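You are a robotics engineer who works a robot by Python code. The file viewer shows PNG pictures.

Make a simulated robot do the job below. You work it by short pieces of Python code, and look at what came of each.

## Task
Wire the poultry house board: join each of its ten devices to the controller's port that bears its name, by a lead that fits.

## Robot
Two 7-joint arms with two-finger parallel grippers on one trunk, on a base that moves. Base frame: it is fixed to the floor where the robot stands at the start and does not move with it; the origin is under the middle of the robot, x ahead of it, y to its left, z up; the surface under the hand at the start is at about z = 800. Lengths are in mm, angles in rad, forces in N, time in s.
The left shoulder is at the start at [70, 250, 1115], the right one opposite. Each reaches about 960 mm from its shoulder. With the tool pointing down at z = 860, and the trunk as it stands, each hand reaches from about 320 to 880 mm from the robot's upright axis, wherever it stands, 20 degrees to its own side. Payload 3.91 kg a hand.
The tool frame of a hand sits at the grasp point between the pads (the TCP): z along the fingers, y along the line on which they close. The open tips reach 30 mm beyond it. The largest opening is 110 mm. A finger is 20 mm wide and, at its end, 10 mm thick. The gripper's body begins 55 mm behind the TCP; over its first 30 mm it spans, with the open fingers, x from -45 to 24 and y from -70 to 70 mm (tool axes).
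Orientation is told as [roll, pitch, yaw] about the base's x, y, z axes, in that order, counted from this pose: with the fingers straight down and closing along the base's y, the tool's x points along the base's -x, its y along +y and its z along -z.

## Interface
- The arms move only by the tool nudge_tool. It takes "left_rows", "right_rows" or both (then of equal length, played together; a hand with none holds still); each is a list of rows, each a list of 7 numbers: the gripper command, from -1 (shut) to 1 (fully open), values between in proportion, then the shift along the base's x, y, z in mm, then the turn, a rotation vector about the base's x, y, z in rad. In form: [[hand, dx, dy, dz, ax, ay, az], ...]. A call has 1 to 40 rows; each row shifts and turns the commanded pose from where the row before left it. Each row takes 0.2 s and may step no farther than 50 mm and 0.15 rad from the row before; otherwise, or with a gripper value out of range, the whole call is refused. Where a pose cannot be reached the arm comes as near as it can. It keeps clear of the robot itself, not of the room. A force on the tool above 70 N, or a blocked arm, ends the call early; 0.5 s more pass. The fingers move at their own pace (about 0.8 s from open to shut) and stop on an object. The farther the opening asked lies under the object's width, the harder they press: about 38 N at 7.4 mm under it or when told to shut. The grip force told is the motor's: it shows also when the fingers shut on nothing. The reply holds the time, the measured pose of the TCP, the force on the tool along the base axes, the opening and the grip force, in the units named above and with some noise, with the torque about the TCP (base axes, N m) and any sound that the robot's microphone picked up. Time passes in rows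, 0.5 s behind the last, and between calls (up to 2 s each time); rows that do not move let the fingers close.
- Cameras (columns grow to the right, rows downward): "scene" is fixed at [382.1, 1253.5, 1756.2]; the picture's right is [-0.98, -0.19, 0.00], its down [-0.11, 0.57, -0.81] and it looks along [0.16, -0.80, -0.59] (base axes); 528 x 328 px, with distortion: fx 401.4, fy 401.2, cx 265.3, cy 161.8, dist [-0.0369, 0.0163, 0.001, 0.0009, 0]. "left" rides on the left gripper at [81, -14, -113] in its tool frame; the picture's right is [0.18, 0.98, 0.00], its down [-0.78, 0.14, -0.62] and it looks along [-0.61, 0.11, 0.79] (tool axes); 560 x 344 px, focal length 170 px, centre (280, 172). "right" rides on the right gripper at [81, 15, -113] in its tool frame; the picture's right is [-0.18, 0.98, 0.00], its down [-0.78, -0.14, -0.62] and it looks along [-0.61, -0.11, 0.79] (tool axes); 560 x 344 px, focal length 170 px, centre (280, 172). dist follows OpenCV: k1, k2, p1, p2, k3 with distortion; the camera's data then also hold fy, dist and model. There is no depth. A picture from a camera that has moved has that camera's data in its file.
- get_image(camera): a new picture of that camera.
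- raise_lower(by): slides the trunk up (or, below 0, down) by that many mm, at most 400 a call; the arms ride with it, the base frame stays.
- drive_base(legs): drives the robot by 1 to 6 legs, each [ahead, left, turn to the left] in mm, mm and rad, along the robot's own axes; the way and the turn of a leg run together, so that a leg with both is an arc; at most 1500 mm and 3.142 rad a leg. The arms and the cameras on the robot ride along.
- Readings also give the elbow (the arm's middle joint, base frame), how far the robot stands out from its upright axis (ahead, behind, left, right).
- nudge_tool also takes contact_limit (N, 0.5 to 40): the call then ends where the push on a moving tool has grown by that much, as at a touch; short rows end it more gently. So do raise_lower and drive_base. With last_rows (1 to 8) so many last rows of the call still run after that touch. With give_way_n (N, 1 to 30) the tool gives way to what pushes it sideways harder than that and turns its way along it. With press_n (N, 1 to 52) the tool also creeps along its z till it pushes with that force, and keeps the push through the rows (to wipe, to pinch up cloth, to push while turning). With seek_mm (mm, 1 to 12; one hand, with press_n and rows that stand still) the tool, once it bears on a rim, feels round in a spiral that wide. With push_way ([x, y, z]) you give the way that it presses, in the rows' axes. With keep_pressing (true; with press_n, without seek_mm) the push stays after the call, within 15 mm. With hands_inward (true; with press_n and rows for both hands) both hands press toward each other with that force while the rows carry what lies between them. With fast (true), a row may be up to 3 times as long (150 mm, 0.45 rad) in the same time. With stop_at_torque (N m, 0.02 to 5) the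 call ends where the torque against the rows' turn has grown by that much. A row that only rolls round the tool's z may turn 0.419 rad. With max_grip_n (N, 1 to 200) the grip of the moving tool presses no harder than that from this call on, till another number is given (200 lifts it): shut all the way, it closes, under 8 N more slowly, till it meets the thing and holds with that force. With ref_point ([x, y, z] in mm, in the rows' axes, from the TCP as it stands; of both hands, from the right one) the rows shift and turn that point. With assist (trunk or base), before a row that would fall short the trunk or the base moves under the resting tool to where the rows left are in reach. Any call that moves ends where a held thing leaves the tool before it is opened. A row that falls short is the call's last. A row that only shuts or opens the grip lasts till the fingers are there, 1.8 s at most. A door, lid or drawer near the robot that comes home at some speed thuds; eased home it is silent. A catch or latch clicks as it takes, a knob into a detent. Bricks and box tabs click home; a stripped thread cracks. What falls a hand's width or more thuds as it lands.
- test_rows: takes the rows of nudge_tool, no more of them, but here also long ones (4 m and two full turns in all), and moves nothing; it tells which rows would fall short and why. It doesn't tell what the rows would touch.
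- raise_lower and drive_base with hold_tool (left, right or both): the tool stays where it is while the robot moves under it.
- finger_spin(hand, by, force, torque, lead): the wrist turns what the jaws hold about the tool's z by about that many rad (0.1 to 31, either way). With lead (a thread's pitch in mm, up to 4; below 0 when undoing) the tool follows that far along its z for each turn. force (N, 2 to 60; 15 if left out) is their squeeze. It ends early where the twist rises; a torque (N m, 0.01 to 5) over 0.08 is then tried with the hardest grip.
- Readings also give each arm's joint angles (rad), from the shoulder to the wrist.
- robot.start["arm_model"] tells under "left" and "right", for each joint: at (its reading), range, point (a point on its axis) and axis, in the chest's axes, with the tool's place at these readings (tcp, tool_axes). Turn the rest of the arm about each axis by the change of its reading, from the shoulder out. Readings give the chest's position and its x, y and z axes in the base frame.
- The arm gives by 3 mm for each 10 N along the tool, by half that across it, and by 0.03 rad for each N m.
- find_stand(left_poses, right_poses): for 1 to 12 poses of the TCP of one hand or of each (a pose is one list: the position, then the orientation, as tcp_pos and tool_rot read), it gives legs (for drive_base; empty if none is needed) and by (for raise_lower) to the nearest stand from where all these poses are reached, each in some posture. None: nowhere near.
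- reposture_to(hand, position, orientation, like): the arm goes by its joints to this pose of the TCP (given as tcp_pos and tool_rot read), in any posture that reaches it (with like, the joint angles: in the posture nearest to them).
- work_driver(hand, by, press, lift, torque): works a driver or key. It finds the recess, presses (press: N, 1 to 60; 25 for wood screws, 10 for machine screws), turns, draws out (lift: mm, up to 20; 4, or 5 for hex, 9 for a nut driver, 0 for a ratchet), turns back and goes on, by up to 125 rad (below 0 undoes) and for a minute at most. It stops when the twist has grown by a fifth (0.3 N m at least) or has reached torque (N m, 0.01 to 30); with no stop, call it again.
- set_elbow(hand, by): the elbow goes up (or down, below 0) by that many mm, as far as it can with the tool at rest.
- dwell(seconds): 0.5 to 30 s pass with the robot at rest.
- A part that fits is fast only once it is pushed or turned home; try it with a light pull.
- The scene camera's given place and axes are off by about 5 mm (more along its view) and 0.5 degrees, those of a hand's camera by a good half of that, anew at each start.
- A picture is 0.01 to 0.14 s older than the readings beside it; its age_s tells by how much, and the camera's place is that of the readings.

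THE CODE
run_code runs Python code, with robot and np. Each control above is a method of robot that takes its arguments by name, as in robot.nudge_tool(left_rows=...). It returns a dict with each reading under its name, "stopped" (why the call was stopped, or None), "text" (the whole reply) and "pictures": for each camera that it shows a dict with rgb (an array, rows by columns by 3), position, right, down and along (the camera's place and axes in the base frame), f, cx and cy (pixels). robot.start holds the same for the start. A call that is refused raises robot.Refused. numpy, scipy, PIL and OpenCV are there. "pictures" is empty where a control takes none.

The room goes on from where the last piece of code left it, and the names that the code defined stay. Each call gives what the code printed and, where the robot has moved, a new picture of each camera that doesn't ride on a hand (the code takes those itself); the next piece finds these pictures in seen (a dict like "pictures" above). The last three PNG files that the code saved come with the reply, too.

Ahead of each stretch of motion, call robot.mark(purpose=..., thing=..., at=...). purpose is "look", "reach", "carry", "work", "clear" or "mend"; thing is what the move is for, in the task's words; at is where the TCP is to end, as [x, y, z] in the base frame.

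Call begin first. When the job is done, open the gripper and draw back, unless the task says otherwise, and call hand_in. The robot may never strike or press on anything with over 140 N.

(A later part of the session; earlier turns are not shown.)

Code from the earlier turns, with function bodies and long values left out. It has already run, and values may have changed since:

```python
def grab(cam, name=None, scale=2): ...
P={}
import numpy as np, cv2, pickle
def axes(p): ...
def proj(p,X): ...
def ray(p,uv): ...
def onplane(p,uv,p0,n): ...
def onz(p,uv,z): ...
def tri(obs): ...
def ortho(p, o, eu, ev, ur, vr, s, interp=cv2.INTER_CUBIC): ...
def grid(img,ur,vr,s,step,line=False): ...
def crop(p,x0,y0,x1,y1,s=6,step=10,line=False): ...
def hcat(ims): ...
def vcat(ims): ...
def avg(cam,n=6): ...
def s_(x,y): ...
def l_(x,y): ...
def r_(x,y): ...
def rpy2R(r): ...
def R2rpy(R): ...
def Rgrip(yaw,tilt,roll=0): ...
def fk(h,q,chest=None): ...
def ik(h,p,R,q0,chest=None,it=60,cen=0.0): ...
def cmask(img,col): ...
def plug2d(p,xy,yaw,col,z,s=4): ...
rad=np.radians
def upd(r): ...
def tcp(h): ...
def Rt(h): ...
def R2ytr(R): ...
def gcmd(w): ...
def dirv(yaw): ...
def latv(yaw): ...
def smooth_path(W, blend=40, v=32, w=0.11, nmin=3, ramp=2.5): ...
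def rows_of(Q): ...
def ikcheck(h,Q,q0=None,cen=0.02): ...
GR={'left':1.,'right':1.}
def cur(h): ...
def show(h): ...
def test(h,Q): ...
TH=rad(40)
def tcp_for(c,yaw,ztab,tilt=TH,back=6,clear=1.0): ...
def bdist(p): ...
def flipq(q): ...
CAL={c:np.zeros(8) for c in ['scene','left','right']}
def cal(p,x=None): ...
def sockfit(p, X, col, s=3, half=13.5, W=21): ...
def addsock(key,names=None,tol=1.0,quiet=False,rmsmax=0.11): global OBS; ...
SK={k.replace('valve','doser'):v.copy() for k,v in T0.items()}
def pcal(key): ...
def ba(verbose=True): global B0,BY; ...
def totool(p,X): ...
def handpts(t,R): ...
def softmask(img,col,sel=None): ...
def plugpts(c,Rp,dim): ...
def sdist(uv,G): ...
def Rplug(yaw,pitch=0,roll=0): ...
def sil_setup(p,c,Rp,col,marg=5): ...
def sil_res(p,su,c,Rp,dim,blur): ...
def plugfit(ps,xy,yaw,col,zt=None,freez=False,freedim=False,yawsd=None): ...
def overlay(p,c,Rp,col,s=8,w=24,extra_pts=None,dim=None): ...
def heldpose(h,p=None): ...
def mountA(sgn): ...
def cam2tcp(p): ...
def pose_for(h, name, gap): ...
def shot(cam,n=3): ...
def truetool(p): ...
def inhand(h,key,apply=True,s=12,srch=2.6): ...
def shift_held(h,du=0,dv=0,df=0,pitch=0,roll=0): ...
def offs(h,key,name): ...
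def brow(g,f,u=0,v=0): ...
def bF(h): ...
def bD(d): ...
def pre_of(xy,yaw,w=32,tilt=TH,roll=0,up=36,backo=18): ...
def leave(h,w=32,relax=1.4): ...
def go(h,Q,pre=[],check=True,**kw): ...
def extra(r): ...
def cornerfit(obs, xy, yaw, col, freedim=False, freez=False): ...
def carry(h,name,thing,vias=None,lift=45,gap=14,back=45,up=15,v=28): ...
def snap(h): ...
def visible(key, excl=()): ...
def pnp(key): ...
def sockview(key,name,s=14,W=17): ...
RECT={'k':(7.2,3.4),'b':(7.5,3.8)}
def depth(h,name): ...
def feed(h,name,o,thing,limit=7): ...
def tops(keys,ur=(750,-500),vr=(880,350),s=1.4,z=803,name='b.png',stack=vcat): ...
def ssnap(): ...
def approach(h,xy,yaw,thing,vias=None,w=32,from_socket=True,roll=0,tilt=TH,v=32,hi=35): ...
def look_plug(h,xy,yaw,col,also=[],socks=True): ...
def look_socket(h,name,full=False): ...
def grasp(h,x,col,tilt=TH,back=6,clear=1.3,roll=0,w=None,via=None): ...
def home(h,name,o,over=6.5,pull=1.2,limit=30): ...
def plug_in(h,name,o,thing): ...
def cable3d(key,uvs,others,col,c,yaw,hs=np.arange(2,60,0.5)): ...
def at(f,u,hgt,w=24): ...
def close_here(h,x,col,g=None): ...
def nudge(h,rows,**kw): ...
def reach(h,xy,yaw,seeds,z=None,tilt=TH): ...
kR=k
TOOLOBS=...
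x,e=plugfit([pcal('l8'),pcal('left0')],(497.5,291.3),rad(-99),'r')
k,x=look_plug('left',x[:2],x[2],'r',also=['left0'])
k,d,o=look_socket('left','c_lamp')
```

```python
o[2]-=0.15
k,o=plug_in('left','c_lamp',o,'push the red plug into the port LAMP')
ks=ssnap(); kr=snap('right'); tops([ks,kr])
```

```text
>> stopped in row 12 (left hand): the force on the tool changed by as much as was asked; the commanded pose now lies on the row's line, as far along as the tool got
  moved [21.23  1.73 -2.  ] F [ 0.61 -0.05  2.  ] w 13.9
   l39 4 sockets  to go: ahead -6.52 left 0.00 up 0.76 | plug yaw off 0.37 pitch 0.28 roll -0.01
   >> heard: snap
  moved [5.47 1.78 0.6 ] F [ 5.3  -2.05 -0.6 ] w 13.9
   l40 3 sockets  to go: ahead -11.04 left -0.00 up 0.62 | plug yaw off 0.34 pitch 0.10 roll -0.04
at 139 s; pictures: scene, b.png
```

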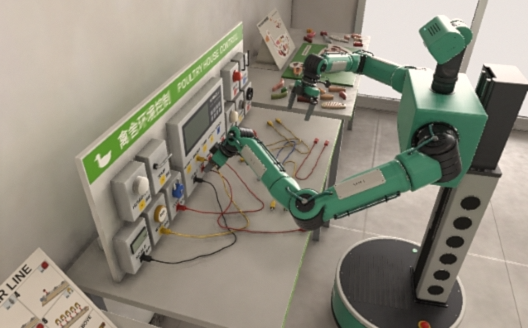

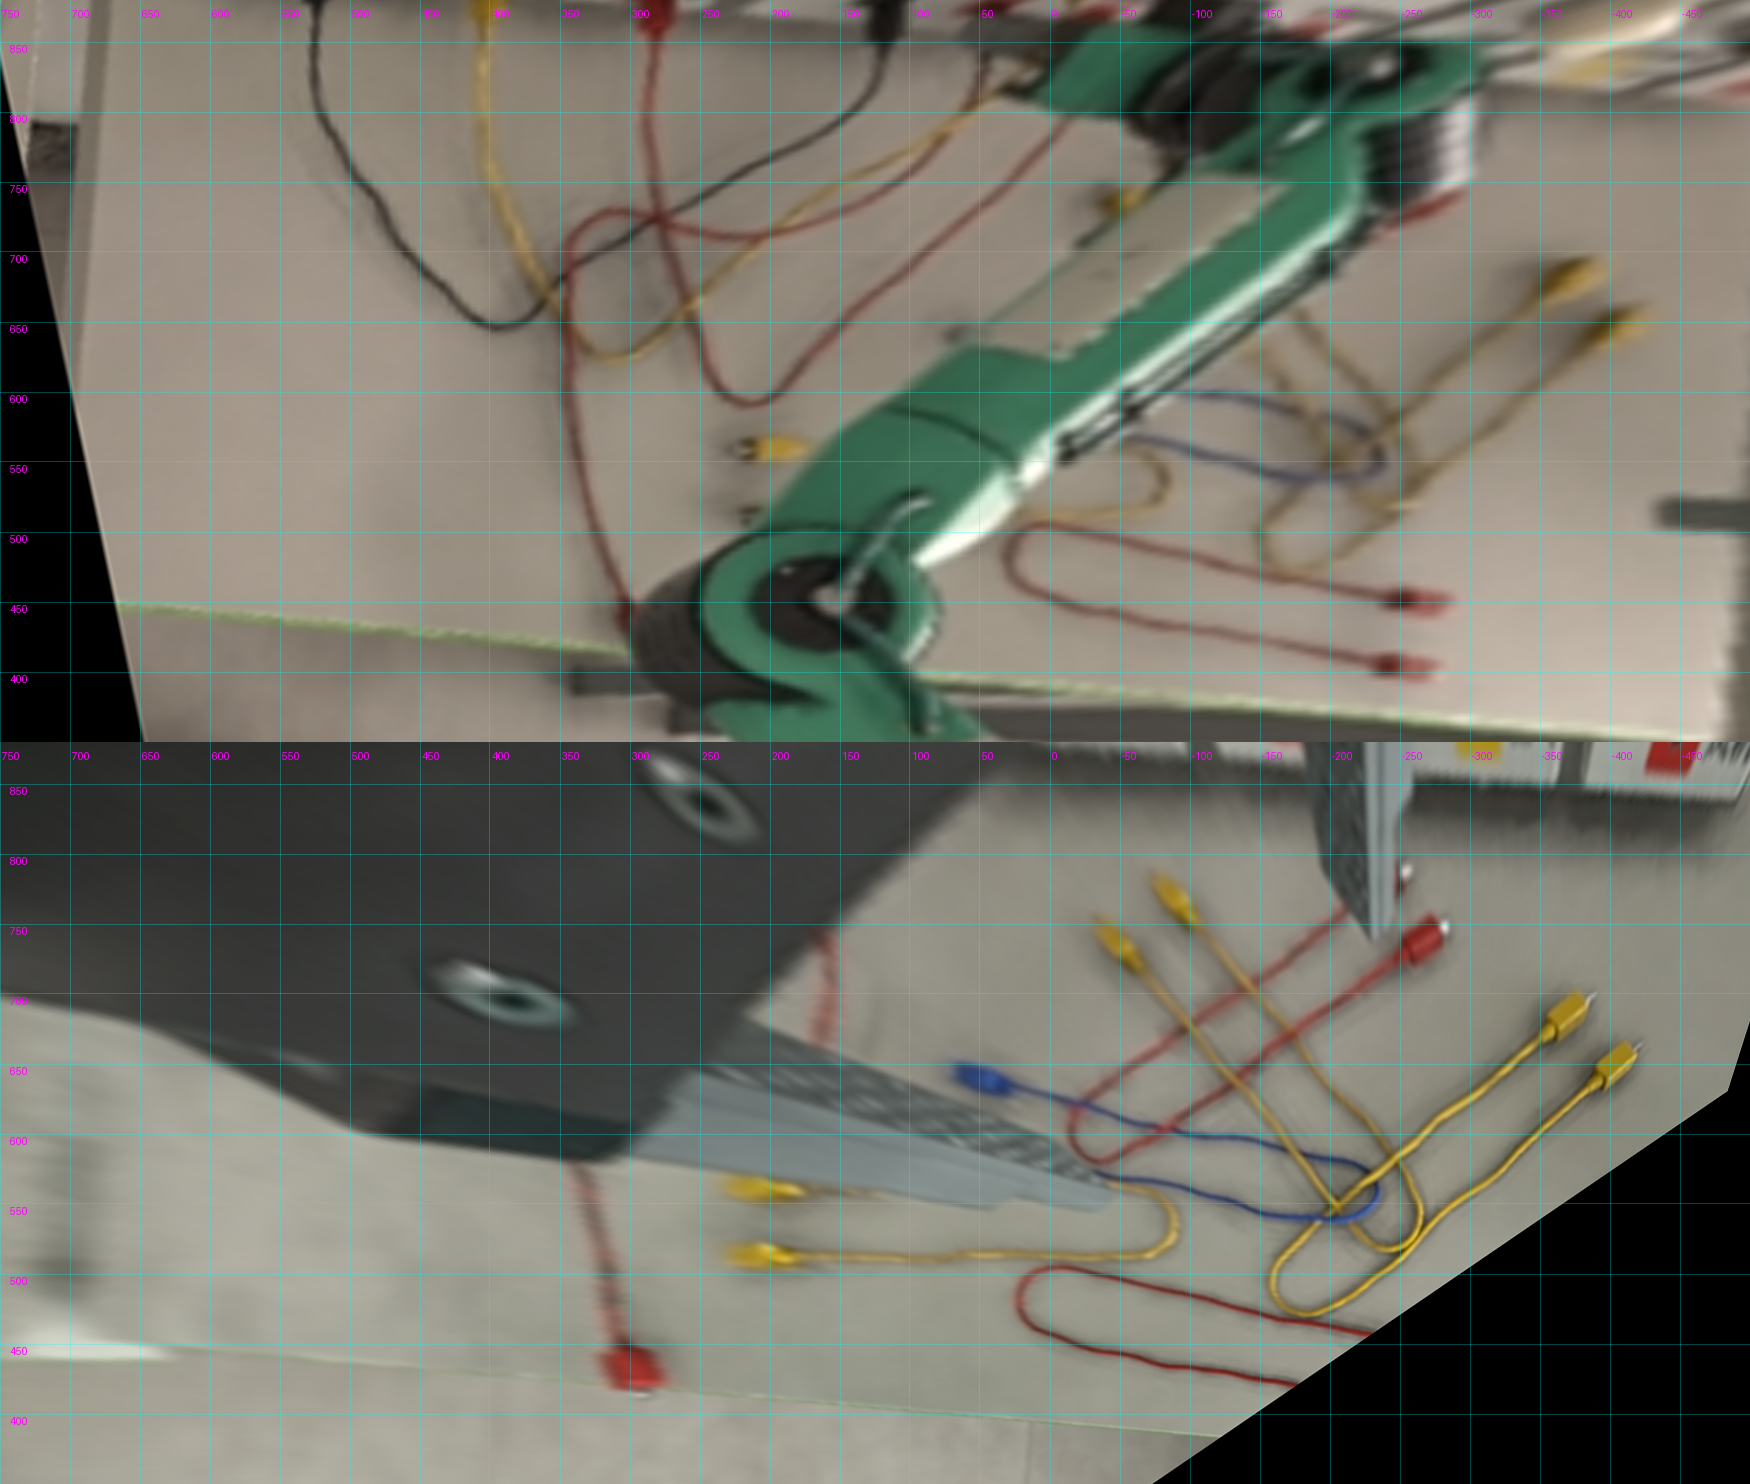

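```python
lib20 = r'''
def go2(rl,rr):
    n=max(len(rl),len(rr)); rl=rl+[[rl[-1][0],0,0,0,0,0,0]]*(n-len(rl)); rr=rr+[[rr[-1][0],0,0,0,0,0,0]]*(n-len(rr))
    t=robot.test_rows(left_rows=rl[:40],right_rows=rr[:40])
    if 'every row is in reach' not in t['text']: print(t['text']); raise RuntimeError('not in reach')
    for i in range(0,n,40):
        r=upd(robot.nudge_tool(left_rows=rl[i:i+40],right_rows=rr[i:i+40])); extra(r)
        if r['stopped']: break
    GR['left']=rl[-1][0]; GR['right']=rr[-1][0]; show('left'); show('right'); return r
def appr_rows(h,xy,yaw,vias=None,w=30,from_socket=True,roll=0,tilt=TH,v=32,hi=35,end=None):
    pre,g=pre_of(xy,yaw,w,tilt,roll)
    if from_socket: r0,c,b=leave(h,w); W=[c,b]
    else: r0=[]; W=[cur(h)]
    a=pre.copy(); a[2]+=hi; d=W[-1][:3]-pre[:3]; d[2]=0; a[:3]+=d/max(np.linalg.norm(d),1)*20; a[3]+=np.clip(W[-1][3]-pre[3],-1,1)*rad(8)
    b=W[-1]
    for f,pnt in (vias or []):
        m=b+(a-b)*f; m[:3]=pnt; W.append(m)
    Q=smooth_path(W+[a,pre],blend=35,v=v); ikcheck(h,Q)
    return r0+rows_of(Q),g
def park_rows(h,pos,yaw,tilt,w=30,vias=[]):
    r0,c,b=leave(h,w); e=np.r_[pos,yaw,tilt,0,gcmd(w)]; W=[c,b]
    for f,pnt in vias:
        m=b+(e-b)*f; m[:3]=pnt; W.append(m)
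    Q=smooth_path(W+[e],blend=35); ikcheck(h,Q); return r0+rows_of(Q)
'''
open('lib20.py','w').write(lib20); exec(lib20)
x,e=plugfit([pcal('l33'),pcal('left0'),pcal('l1')],(729.3,-54.7),rad(42),'y'); print(x[:2],np.degrees(x[2]),e); xY2b=x.copy()
rl=park_rows('left',(600,310,1020),rad(-45),rad(32),vias=[(0.3,(690,150,990))])
rr,g=appr_rows('right',x[:2],x[2],from_socket=False,hi=25)
robot.mark(purpose='reach',thing='yellow lead for TEMP, first plug',at=g.tolist())
go2(rl,rr)
k,x=look_plug('right',x[:2],x[2],'y'); crop(P[k],245,105,315,155,14,5).save('b.png')
```

```text
[730.55 -53.34] 41.26649452724694 0.12180165272348396
 ik left worst 0.0 q [ 1.18  1.11 -0.89  1.91  1.54 -1.37 -0.05] elbow [ 255.  599. 1055.] wrist [ 525.  381. 1185.]
 ik right worst 0.0 q [ 1.15  0.58 -1.25  1.64  1.03 -1.01  0.32] elbow [ 390. -455.  982.] wrist [ 608. -157. 1015.]
 left t=143.2 tcp [ 598.7  307.1 1018.2] ytr [-44.74  32.31   0.1 ] F [-1.1, -0.3, -0.6] T [0.01, 0.01, 0.03] w 29.8 gf 0.0 stop None
   q [1.114, 1.079, -0.808, 1.923, 1.499, -1.405, -0.033] elbow [257.4, 596.3, 1037.7] chest [4.3, 1.0, 1116.5]
 right t=143.2 tcp [705.3 -75.3 865.1] ytr [41.42 39.88  0.  ] F [0.6, -0.4, 0.4] T [-0.01, 0.0, 0.02] w 30.2 gf 0.1 stop None
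   q [1.131, 0.571, -1.213, 1.632, 1.018, -1.018, 0.291] elbow [386.1, -451.7, 974.3] chest [4.3, 1.0, 1116.5]
  pose fix [-0.82 -0.93 -0.7 ] [-0.06  0.11 -0.06] res px [0.03]
   r12 plug [730.75 -52.67] yaw 40.8 rms 0.08
at 143 s; pictures: scene, a.png, b.png
```

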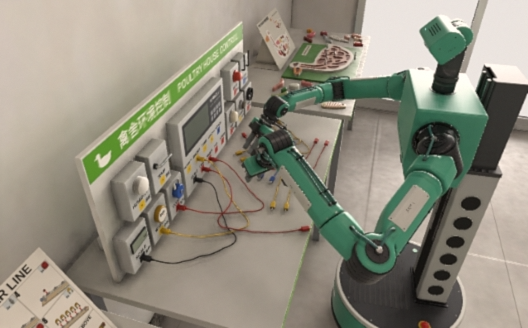

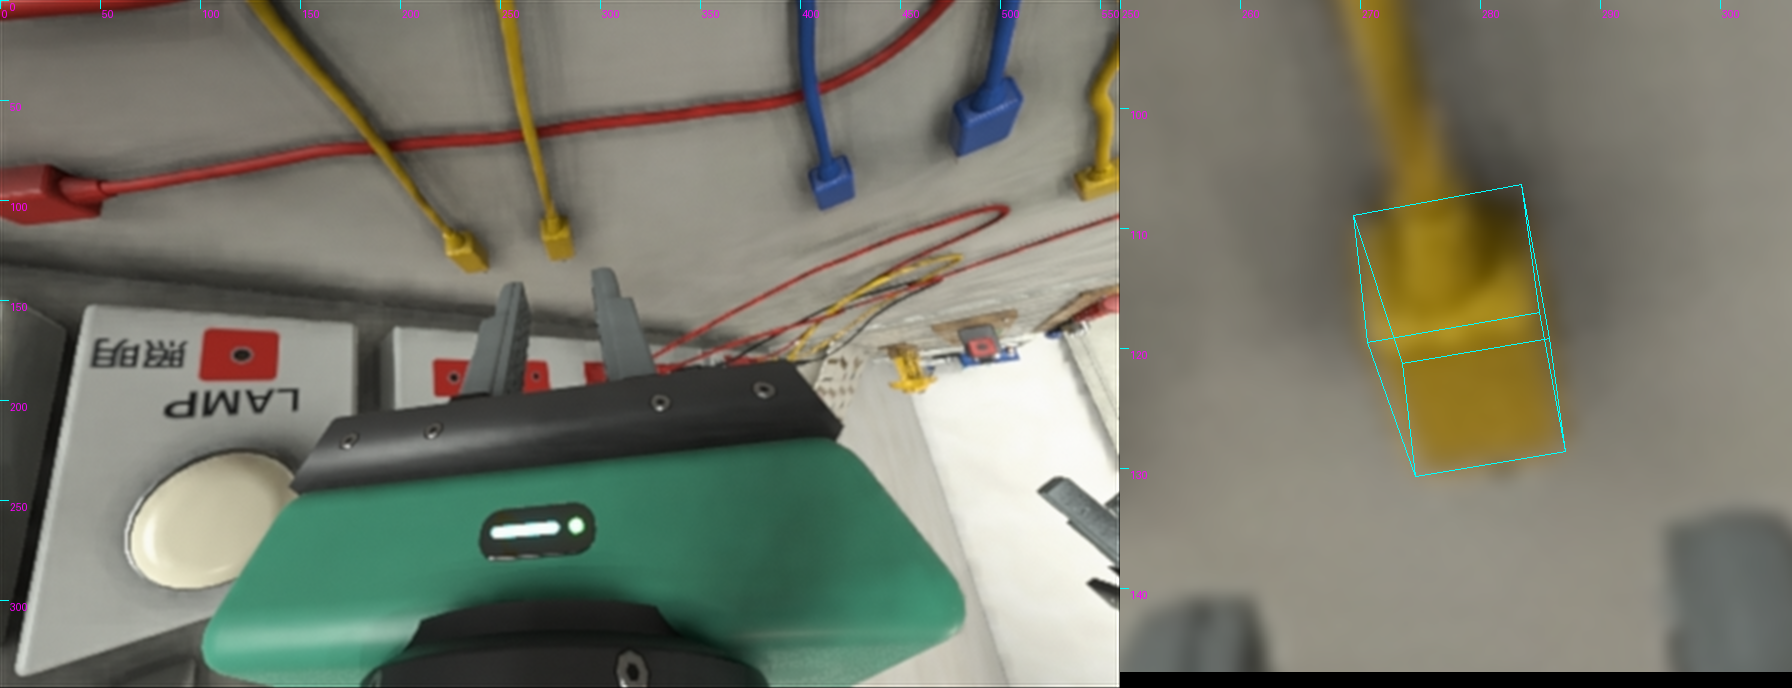

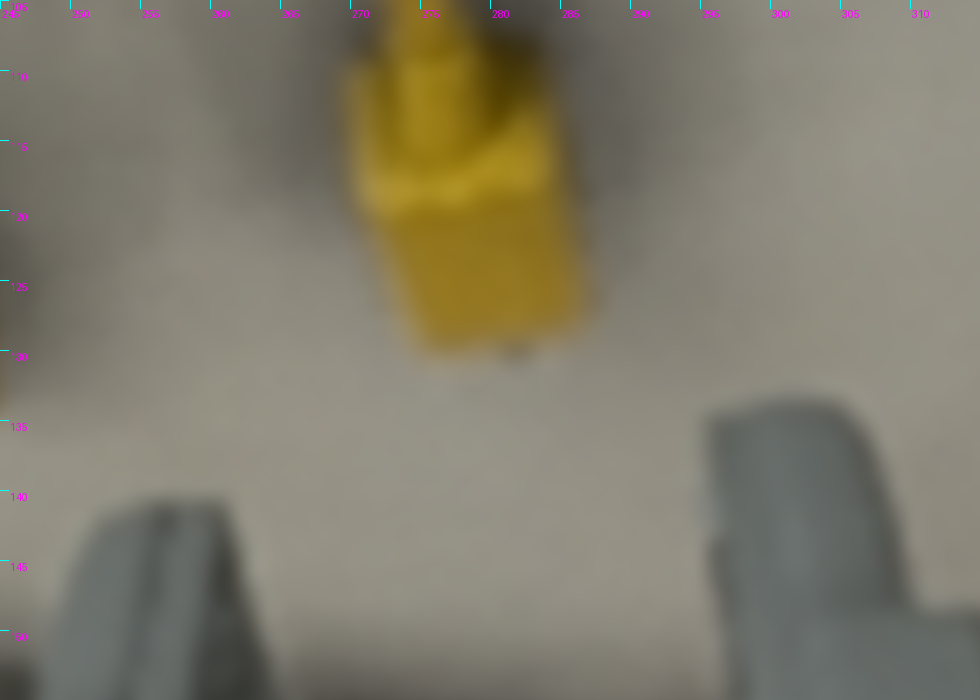

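```python
TOOLOBS+= [(k,np.array([10,-16.1,30]),np.array([261.0,140.5]),0.5),(k,np.array([10,16.1,30]),np.array([295.2,134.4]),0.5)]
ba(False); print(CAL['right'],CAL['left'],SK['d_water'])
for kk,pt,uv,sg in TOOLOBS: print(kk,proj(cal(P[kk]),P[kk]['tcp']+P[kk]['R']@pt)-uv)
x1,e=plugfit([pcal(k)],x[:2],x[2],'y'); print(x1[:2],np.degrees(x1[2]))
x,e=plugfit([pcal(k),pcal('l33'),pcal('left0')],x[:2],x[2],'y'); print(x[:2],np.degrees(x[2]))
k,d=grasp('right',x,'y',back=6.5)
```

```text
[-1.08  0.43  0.29  0.   -0.   -0.   -0.57 -0.24] [-0.81 -0.16 -2.39 -0.   -0.    0.   -0.56 -0.43] [872.23 443.09 851.02]
l1 [-0.09 -0.44]
l1 [ 0.03 -0.03]
l2 [-0.3   0.04]
l2 [-0.24 -0.34]
r10 [0.59 0.01]
r10 [-0.27 -0.15]
r12 [-0.17 -0.02]
r12 [-0.03  0.3 ]
[731.06 -52.33] 40.93313804795825
[730.58 -53.27] 40.66140933004508
 right t=145.4 tcp [716.5 -67.5 829.6] ytr [40.34 39.82 -0.13] F [-0.7, 0.6, 0.7] T [-0.02, 0.01, -0.01] w 13.9 gf 37.9 stop None
   q [1.091, 0.527, -1.227, 1.559, 0.969, -0.97, 0.29] elbow [389.9, -434.1, 958.2] chest [4.3, 1.1, 1116.5]
  aimed [716.84 -65.08 829.51]
   r13 plug in tool [ 1.18  0.   31.28] lat 0.9
  in hand: front-top 0.89 rear-top 1.50 rear-bottom 1.69
at 145 s; pictures: scene, a.png
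```

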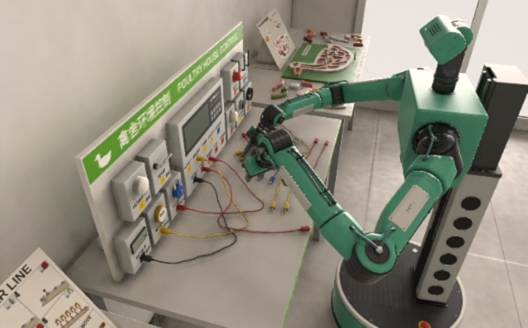

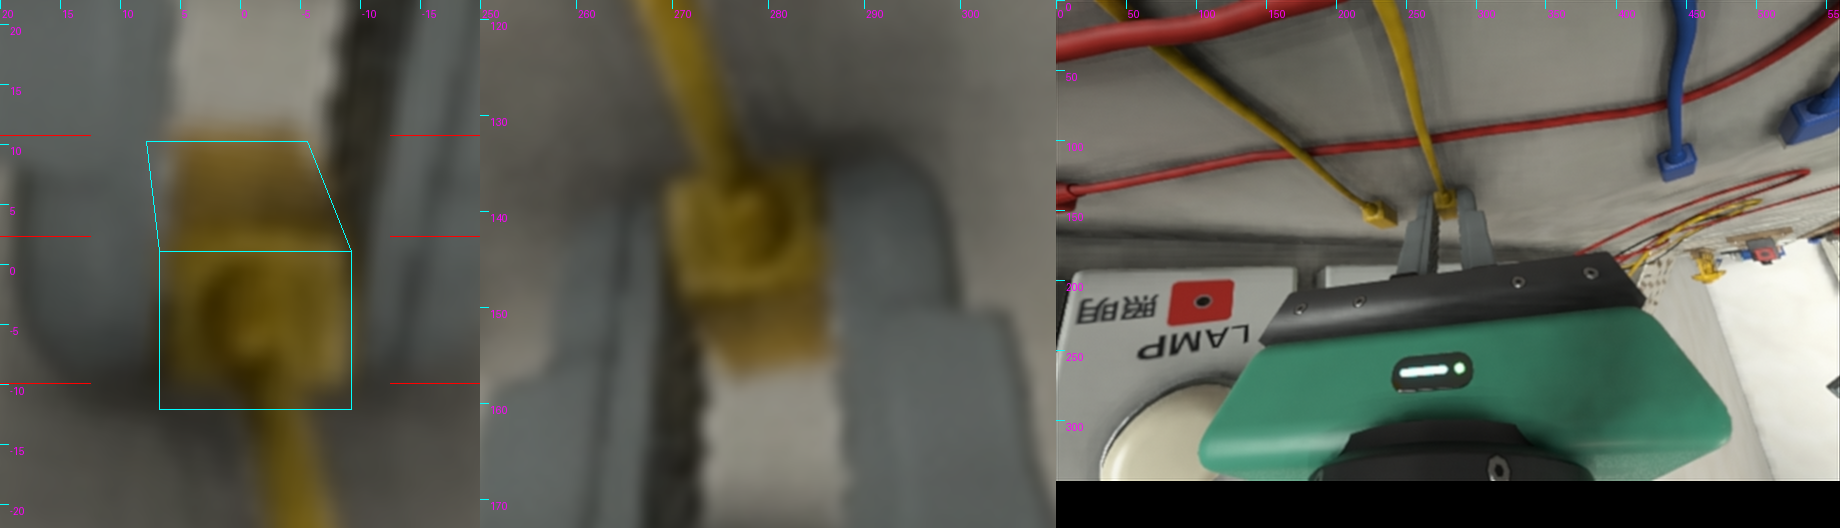

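```python
shift_held('right',dv=1.1,df=0.6,du=-0.15)
carry('right','c_temp','yellow lead to the controller port TEMP',vias=[(0.5,(715,20,935))],lift=50,up=2,back=35,v=24)
k,d,o=look_socket('right','c_temp',True)
```

```text
ik right worst 0.0 q [ 1.38 -0.05 -1.27  1.07  0.62 -1.45  1.13] elbow [ 462. -209. 1049.] wrist [ 655.  102. 1108.]
 right t=148.7 tcp [779.9  93.9 957.9] ytr [-4.75 39.94 -0.13] F [-0.2, -0.8, 0.3] T [0.02, 0.0, 0.04] w 13.9 gf 37.6 stop None
   q [1.354, -0.058, -1.222, 1.084, 0.571, -1.466, 1.112] elbow [461.9, -208.8, 1034.7] chest [4.2, 3.0, 1115.6]
  pose fix [ 0.94 -0.88  0.75] [-0.06  0.01 -0.03] res px [0.03 0.03 0.01 0.06 0.01 0.02 0.04 0.01]
  in hand: front-top -0.52 rear-top 1.23 rear-bottom 0.43
  to go: ahead 15.71 left -0.80 up 0.19 | plug yaw off 0.39 pitch 0.06 roll -0.05
   r14
at 149 s; pictures: scene, a.png
```

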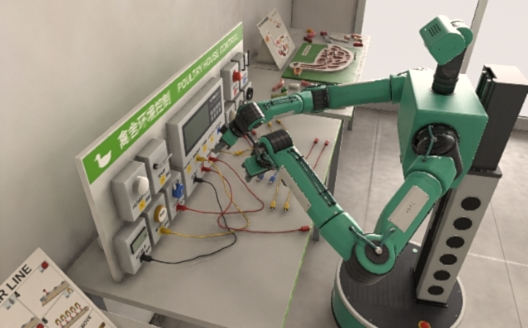

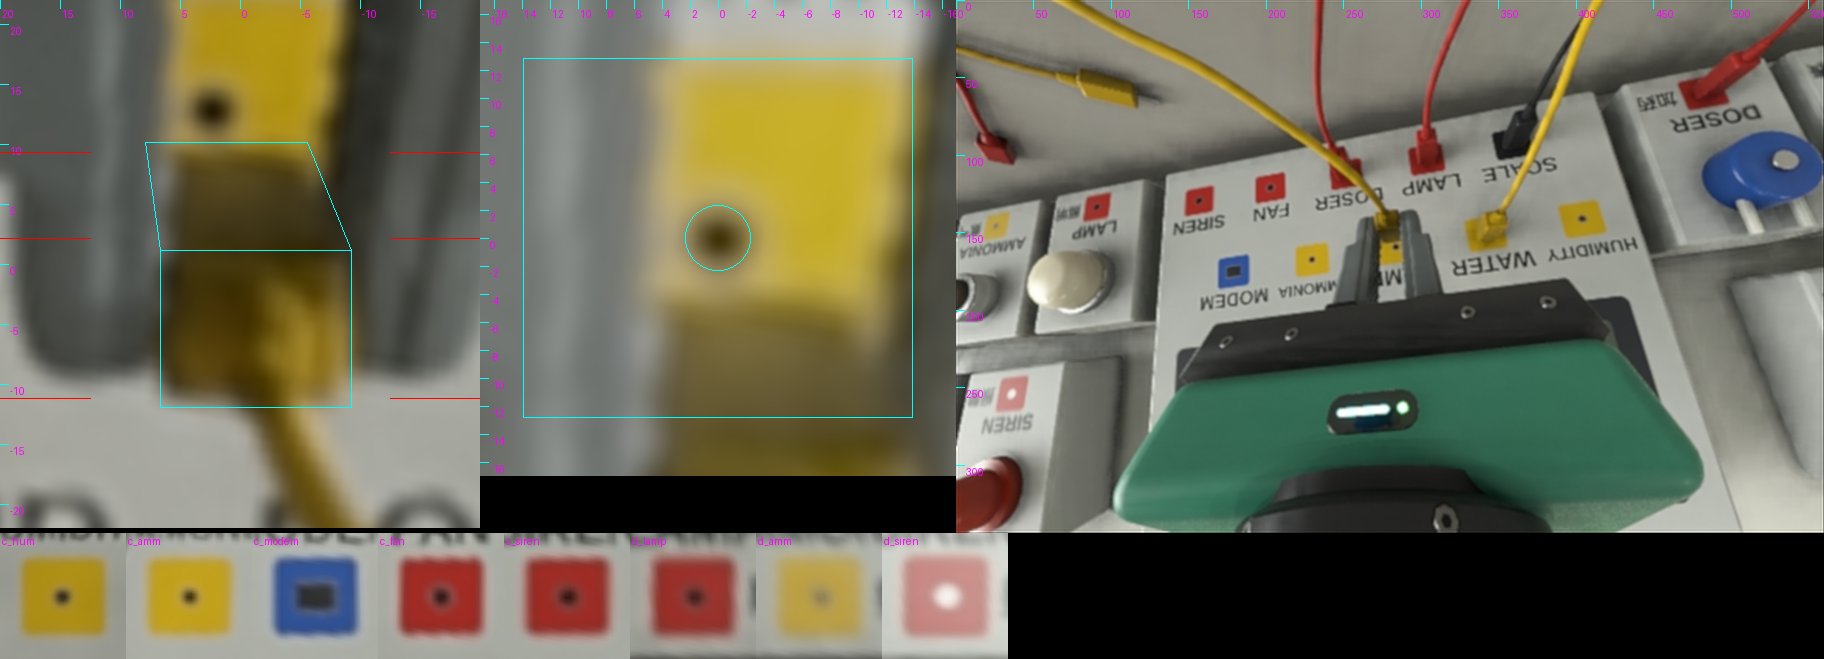

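```python
o[2]-=0.15
k,o=plug_in('right','c_temp',o,'push the yellow plug into the port TEMP')
ks=ssnap(); kl=snap('left'); tops([ks,kl],(300,-500),(850,380),s=2.0)
```

```text
>> stopped in row 12 (right hand): the force on the tool changed by as much as was asked; the commanded pose now lies on the row's line, as far along as the tool got
  moved [22.15 -0.79 -0.1 ] F [-0.04 -0.71 -0.3 ] w 13.9
   r15 6 sockets  to go: ahead -6.72 left -0.02 up -0.58 | plug yaw off 0.04 pitch -0.08 roll -0.27
   >> heard: snap
  moved [ 5.4  -0.94  1.1 ] F [ 1.31 -0.09  1.5 ] w 13.9
   r16 6 sockets  to go: ahead -12.14 left 0.04 up -0.57 | plug yaw off 0.14 pitch 0.38 roll 0.06
at 154 s; pictures: scene, b.png
```

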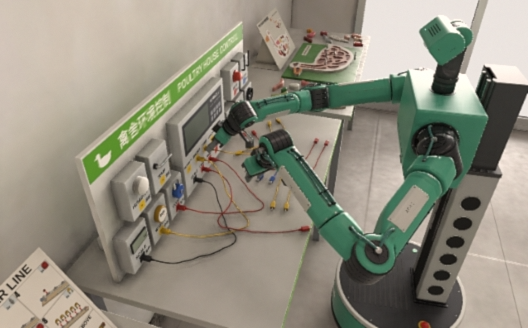

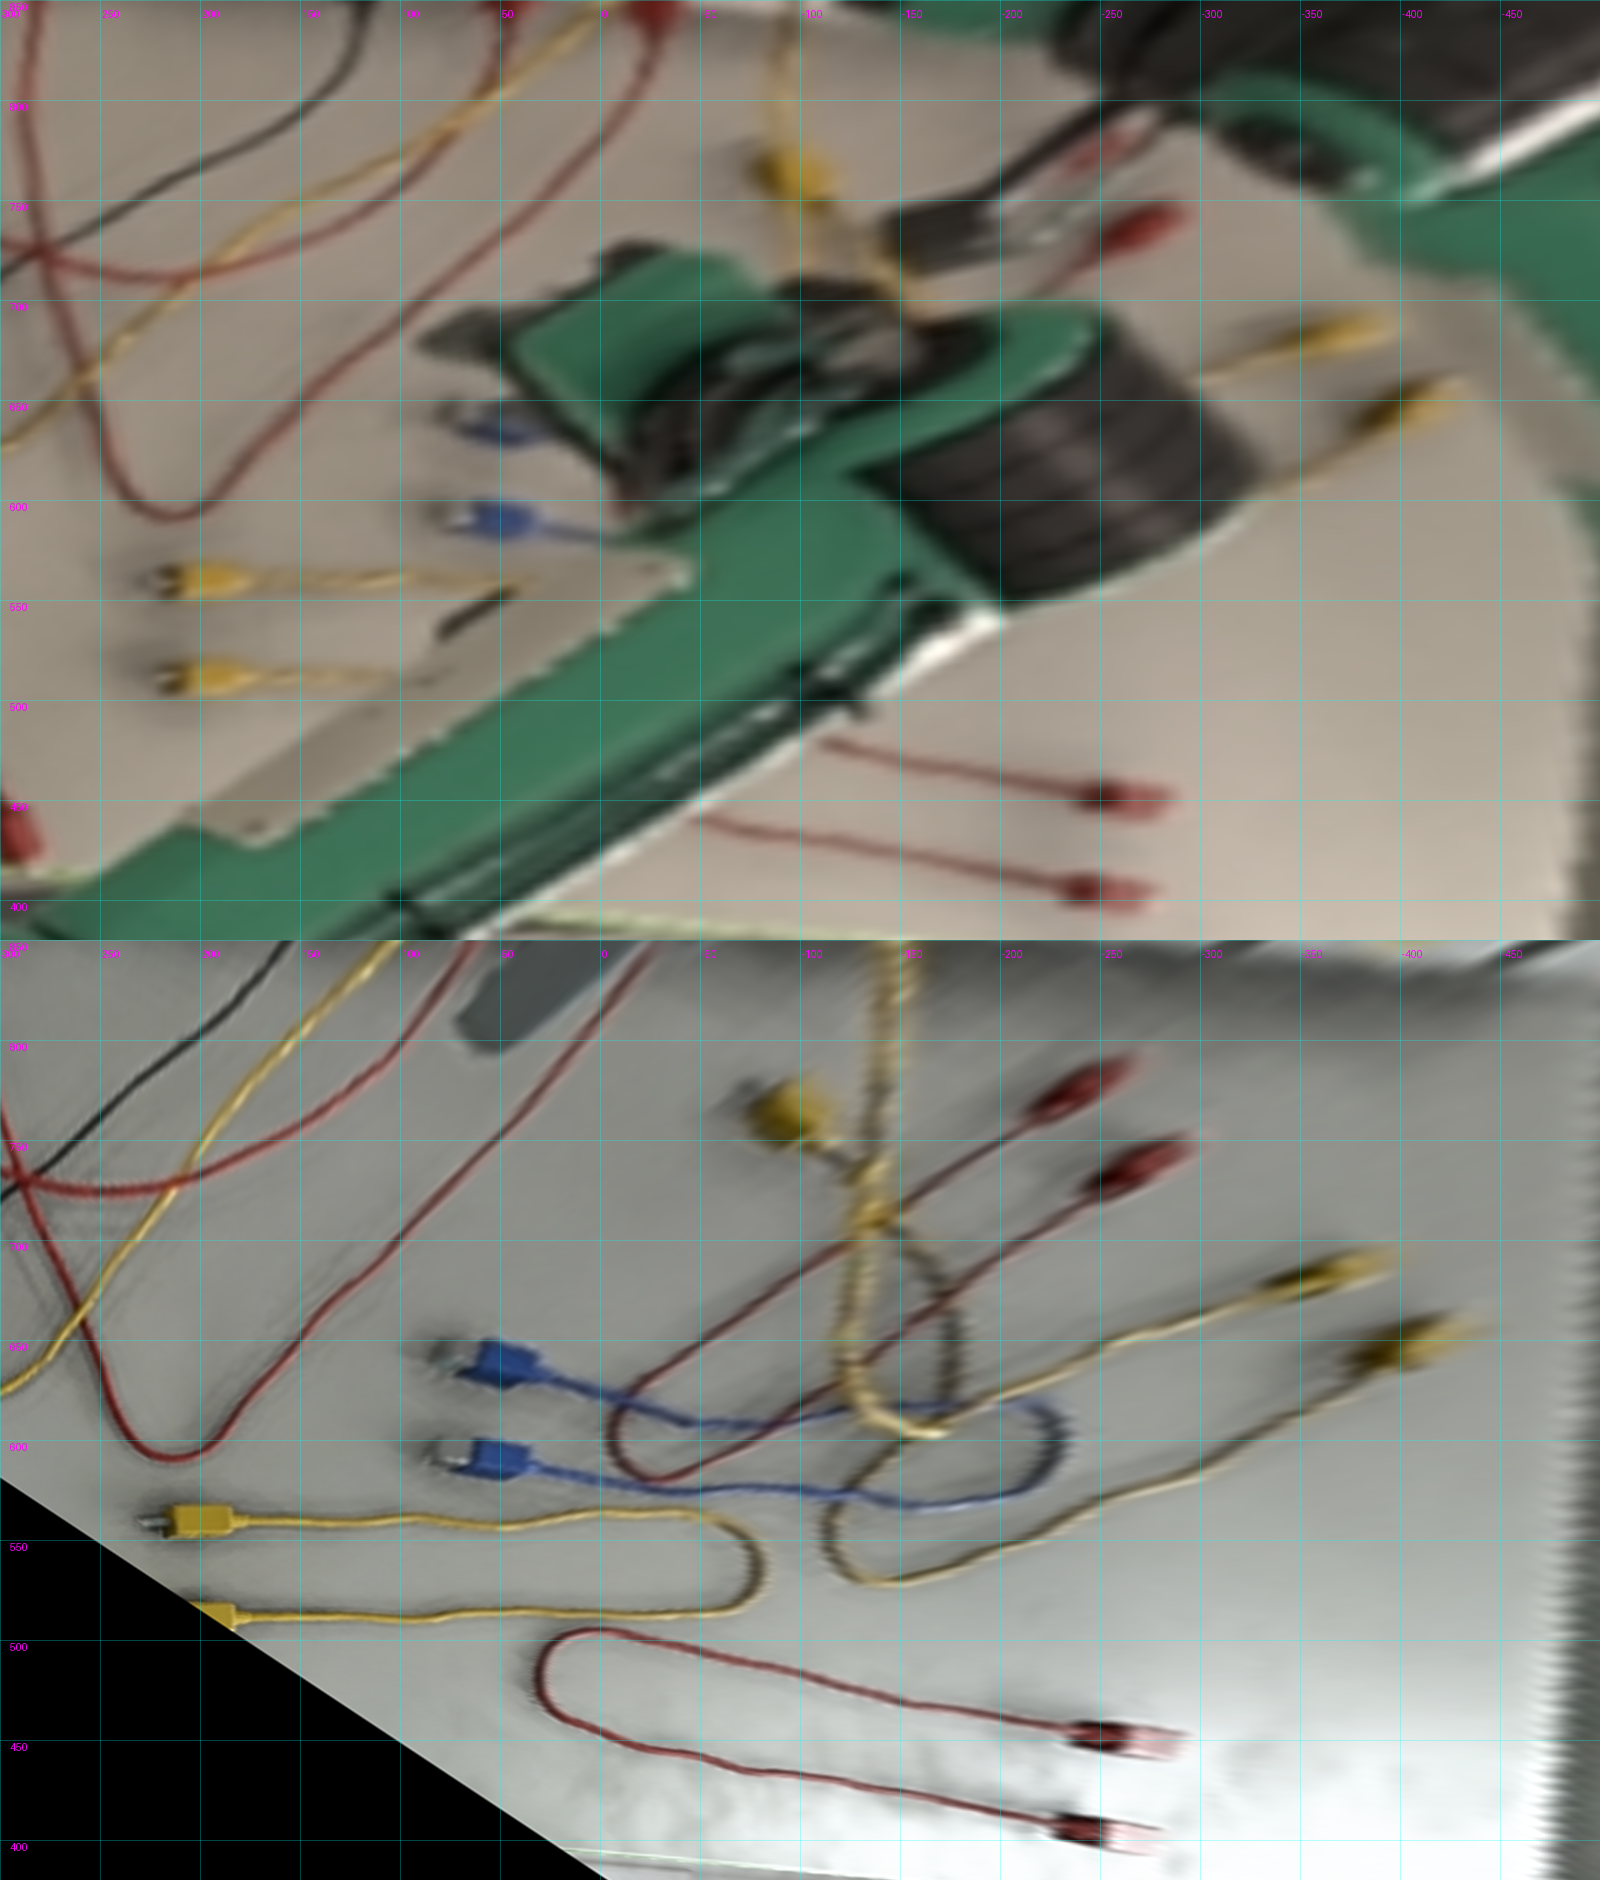

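```python
x,e=plugfit([pcal(kl),pcal(kR)],(734,-265),rad(-57),'r'); print(x[:2],np.degrees(x[2]),e)
approach('right',x[:2],x[2],'red lead for FAN, first plug',vias=[(0.35,(700,-40,1000)),(0.75,(695,-180,950))],w=28)
k,x=look_plug('right',x[:2],x[2],'r',also=[kR])
```

```text
[ 734.56 -264.63] -55.4027274235009 0.08659110277127217
 ik right worst 0.0 q [ 1.26  0.51 -1.37  1.5   0.63 -1.82  1.83] elbow [ 413. -427. 1011.] wrist [ 641. -135. 1015.]
 right t=158.7 tcp [ 711.9 -235.2  862.4] ytr [-55.23  39.88  -0.13] F [-0.3, -0.2, 0.0] T [0.02, -0.02, -0.03] w 28.0 gf 0.1 stop None
   q [1.117, 0.471, -1.155, 1.503, 0.454, -1.885, 1.709] elbow [400.2, -413.9, 962.1] chest [5.0, 0.8, 1116.6]
  pose fix [ 0.41 -0.44 -0.39] [-0.03 -0.05  0.02] res px [0.02]
   r17 plug [ 734.82 -266.08] yaw -56.7 rms 0.13
at 159 s; pictures: scene, a.png
```

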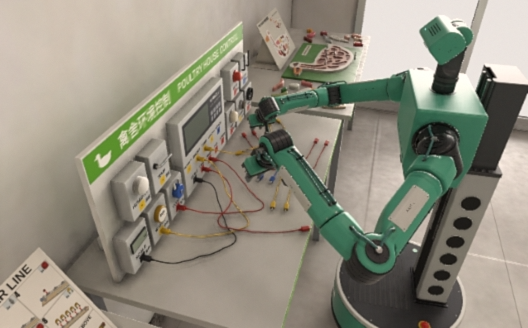

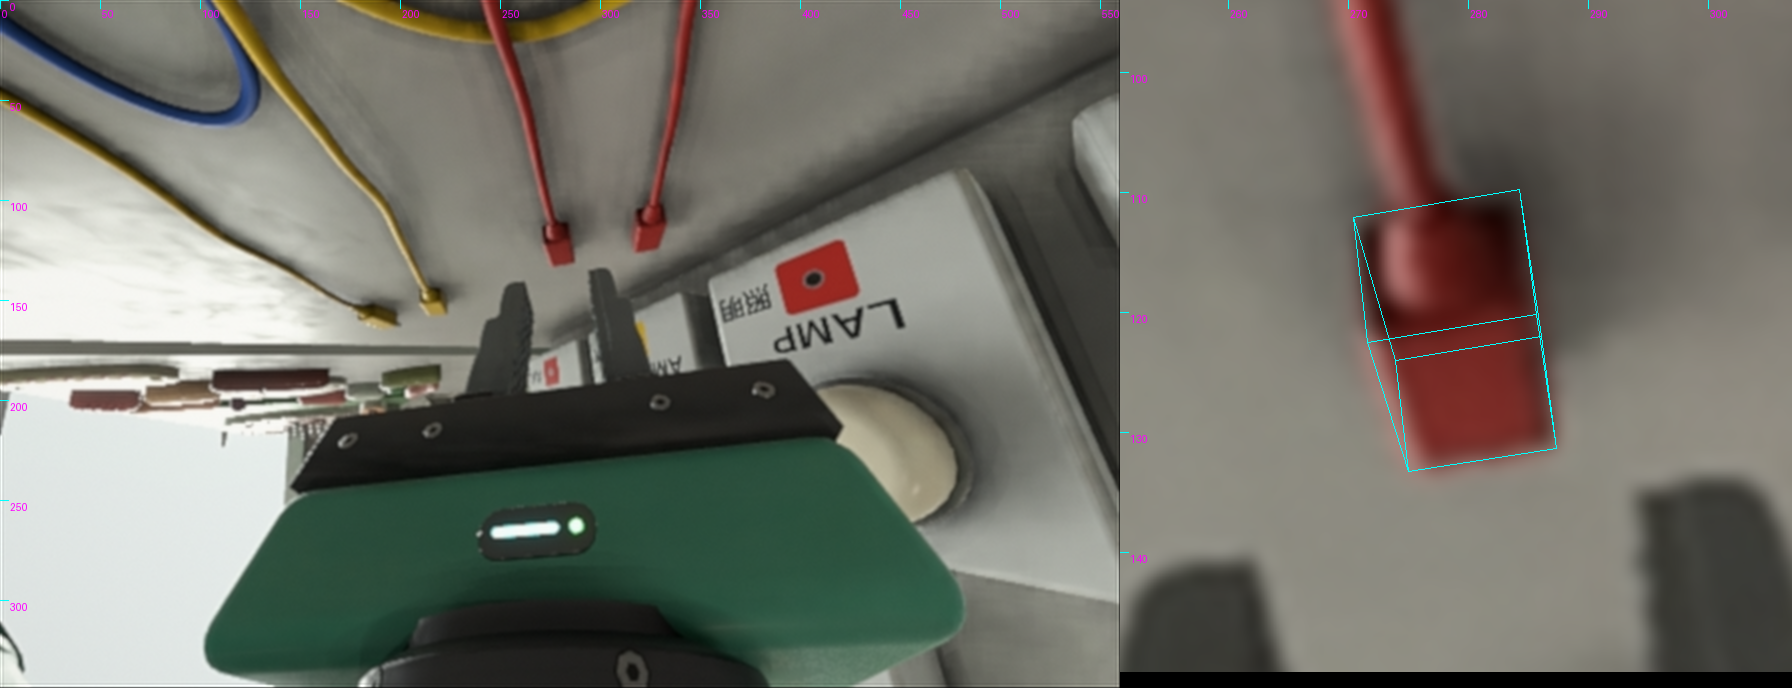

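```python
k,d=grasp('right',x,'r',back=6.5)
```

```text
right t=160.8 tcp [ 725.6 -249.5  831. ] ytr [-56.67  39.99   0.  ] F [0.2, 0.0, 0.5] T [0.05, -0.01, -0.03] w 13.8 gf 38.2 stop None
   q [1.084, 0.466, -1.161, 1.424, 0.421, -1.813, 1.714] elbow [394.8, -415.6, 952.0] chest [5.0, 0.7, 1116.6]
  aimed [ 724.86 -250.94  829.51]
   r18 plug in tool [ 2.74  0.   31.18] lat -0.5
  in hand: front-top -0.53 rear-top 0.36 rear-bottom -0.05
at 161 s; pictures: scene, a.png
```

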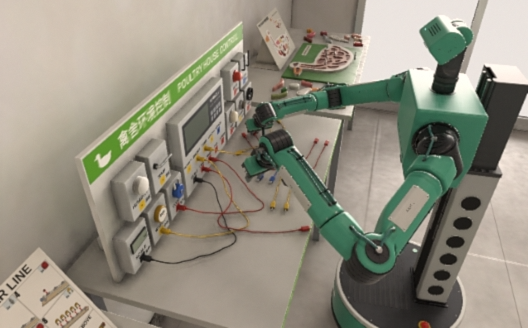

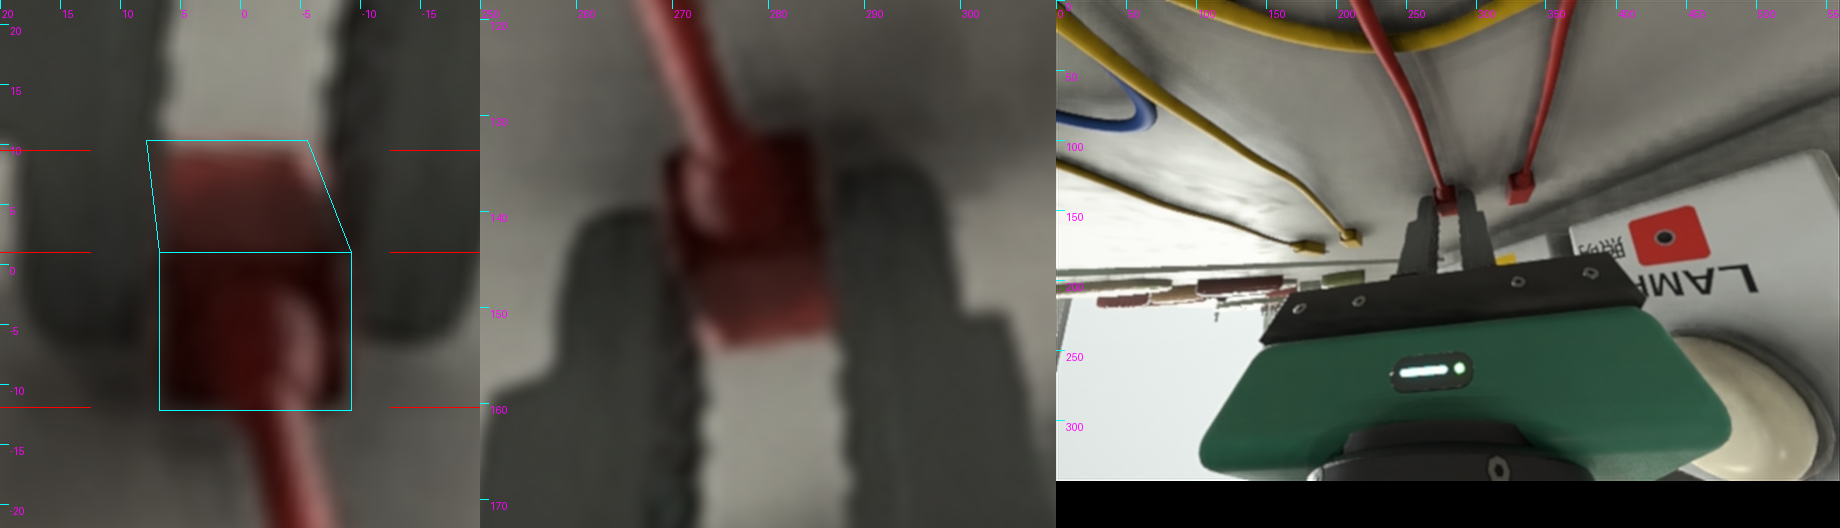

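```python
shift_held('right',dv=-0.2)
carry('right','c_fan','red lead to the controller port FAN',vias=[(0.55,(720,-150,935))],lift=55,up=14,back=28,v=24)
k,d,o=look_socket('right','c_fan')
kl=snap('left'); tops([kl],(300,-500),(850,380),s=2.0)
```

```text
ik right worst 0.0 q [ 1.3   0.21 -1.36  1.31  0.64 -1.37  1.19] elbow [ 453. -313. 1016.] wrist [ 650.   -0. 1039.]
 right t=164.7 tcp [776.6 -10.6 891.2] ytr [-5.23 39.88  0.4 ] F [-0.6, -1.0, 0.2] T [0.0, 0.01, 0.01] w 13.8 gf 37.7 stop None
   q [1.23, 0.192, -1.237, 1.311, 0.55, -1.407, 1.126] elbow [445.3, -308.6, 991.1] chest [5.2, 1.3, 1115.3]
  pose fix [ 0.51 -0.01  0.09] [ 0.01 -0.04  0.12] res px [0.06 0.02 0.06]
  in hand: front-top 1.35 rear-top -0.01 rear-bottom 0.42
  to go: ahead 13.43 left 1.62 up -0.83 | plug yaw off -0.22 pitch -0.15 roll 0.38
   r19
at 165 s; pictures: scene, a.png, b.png
```

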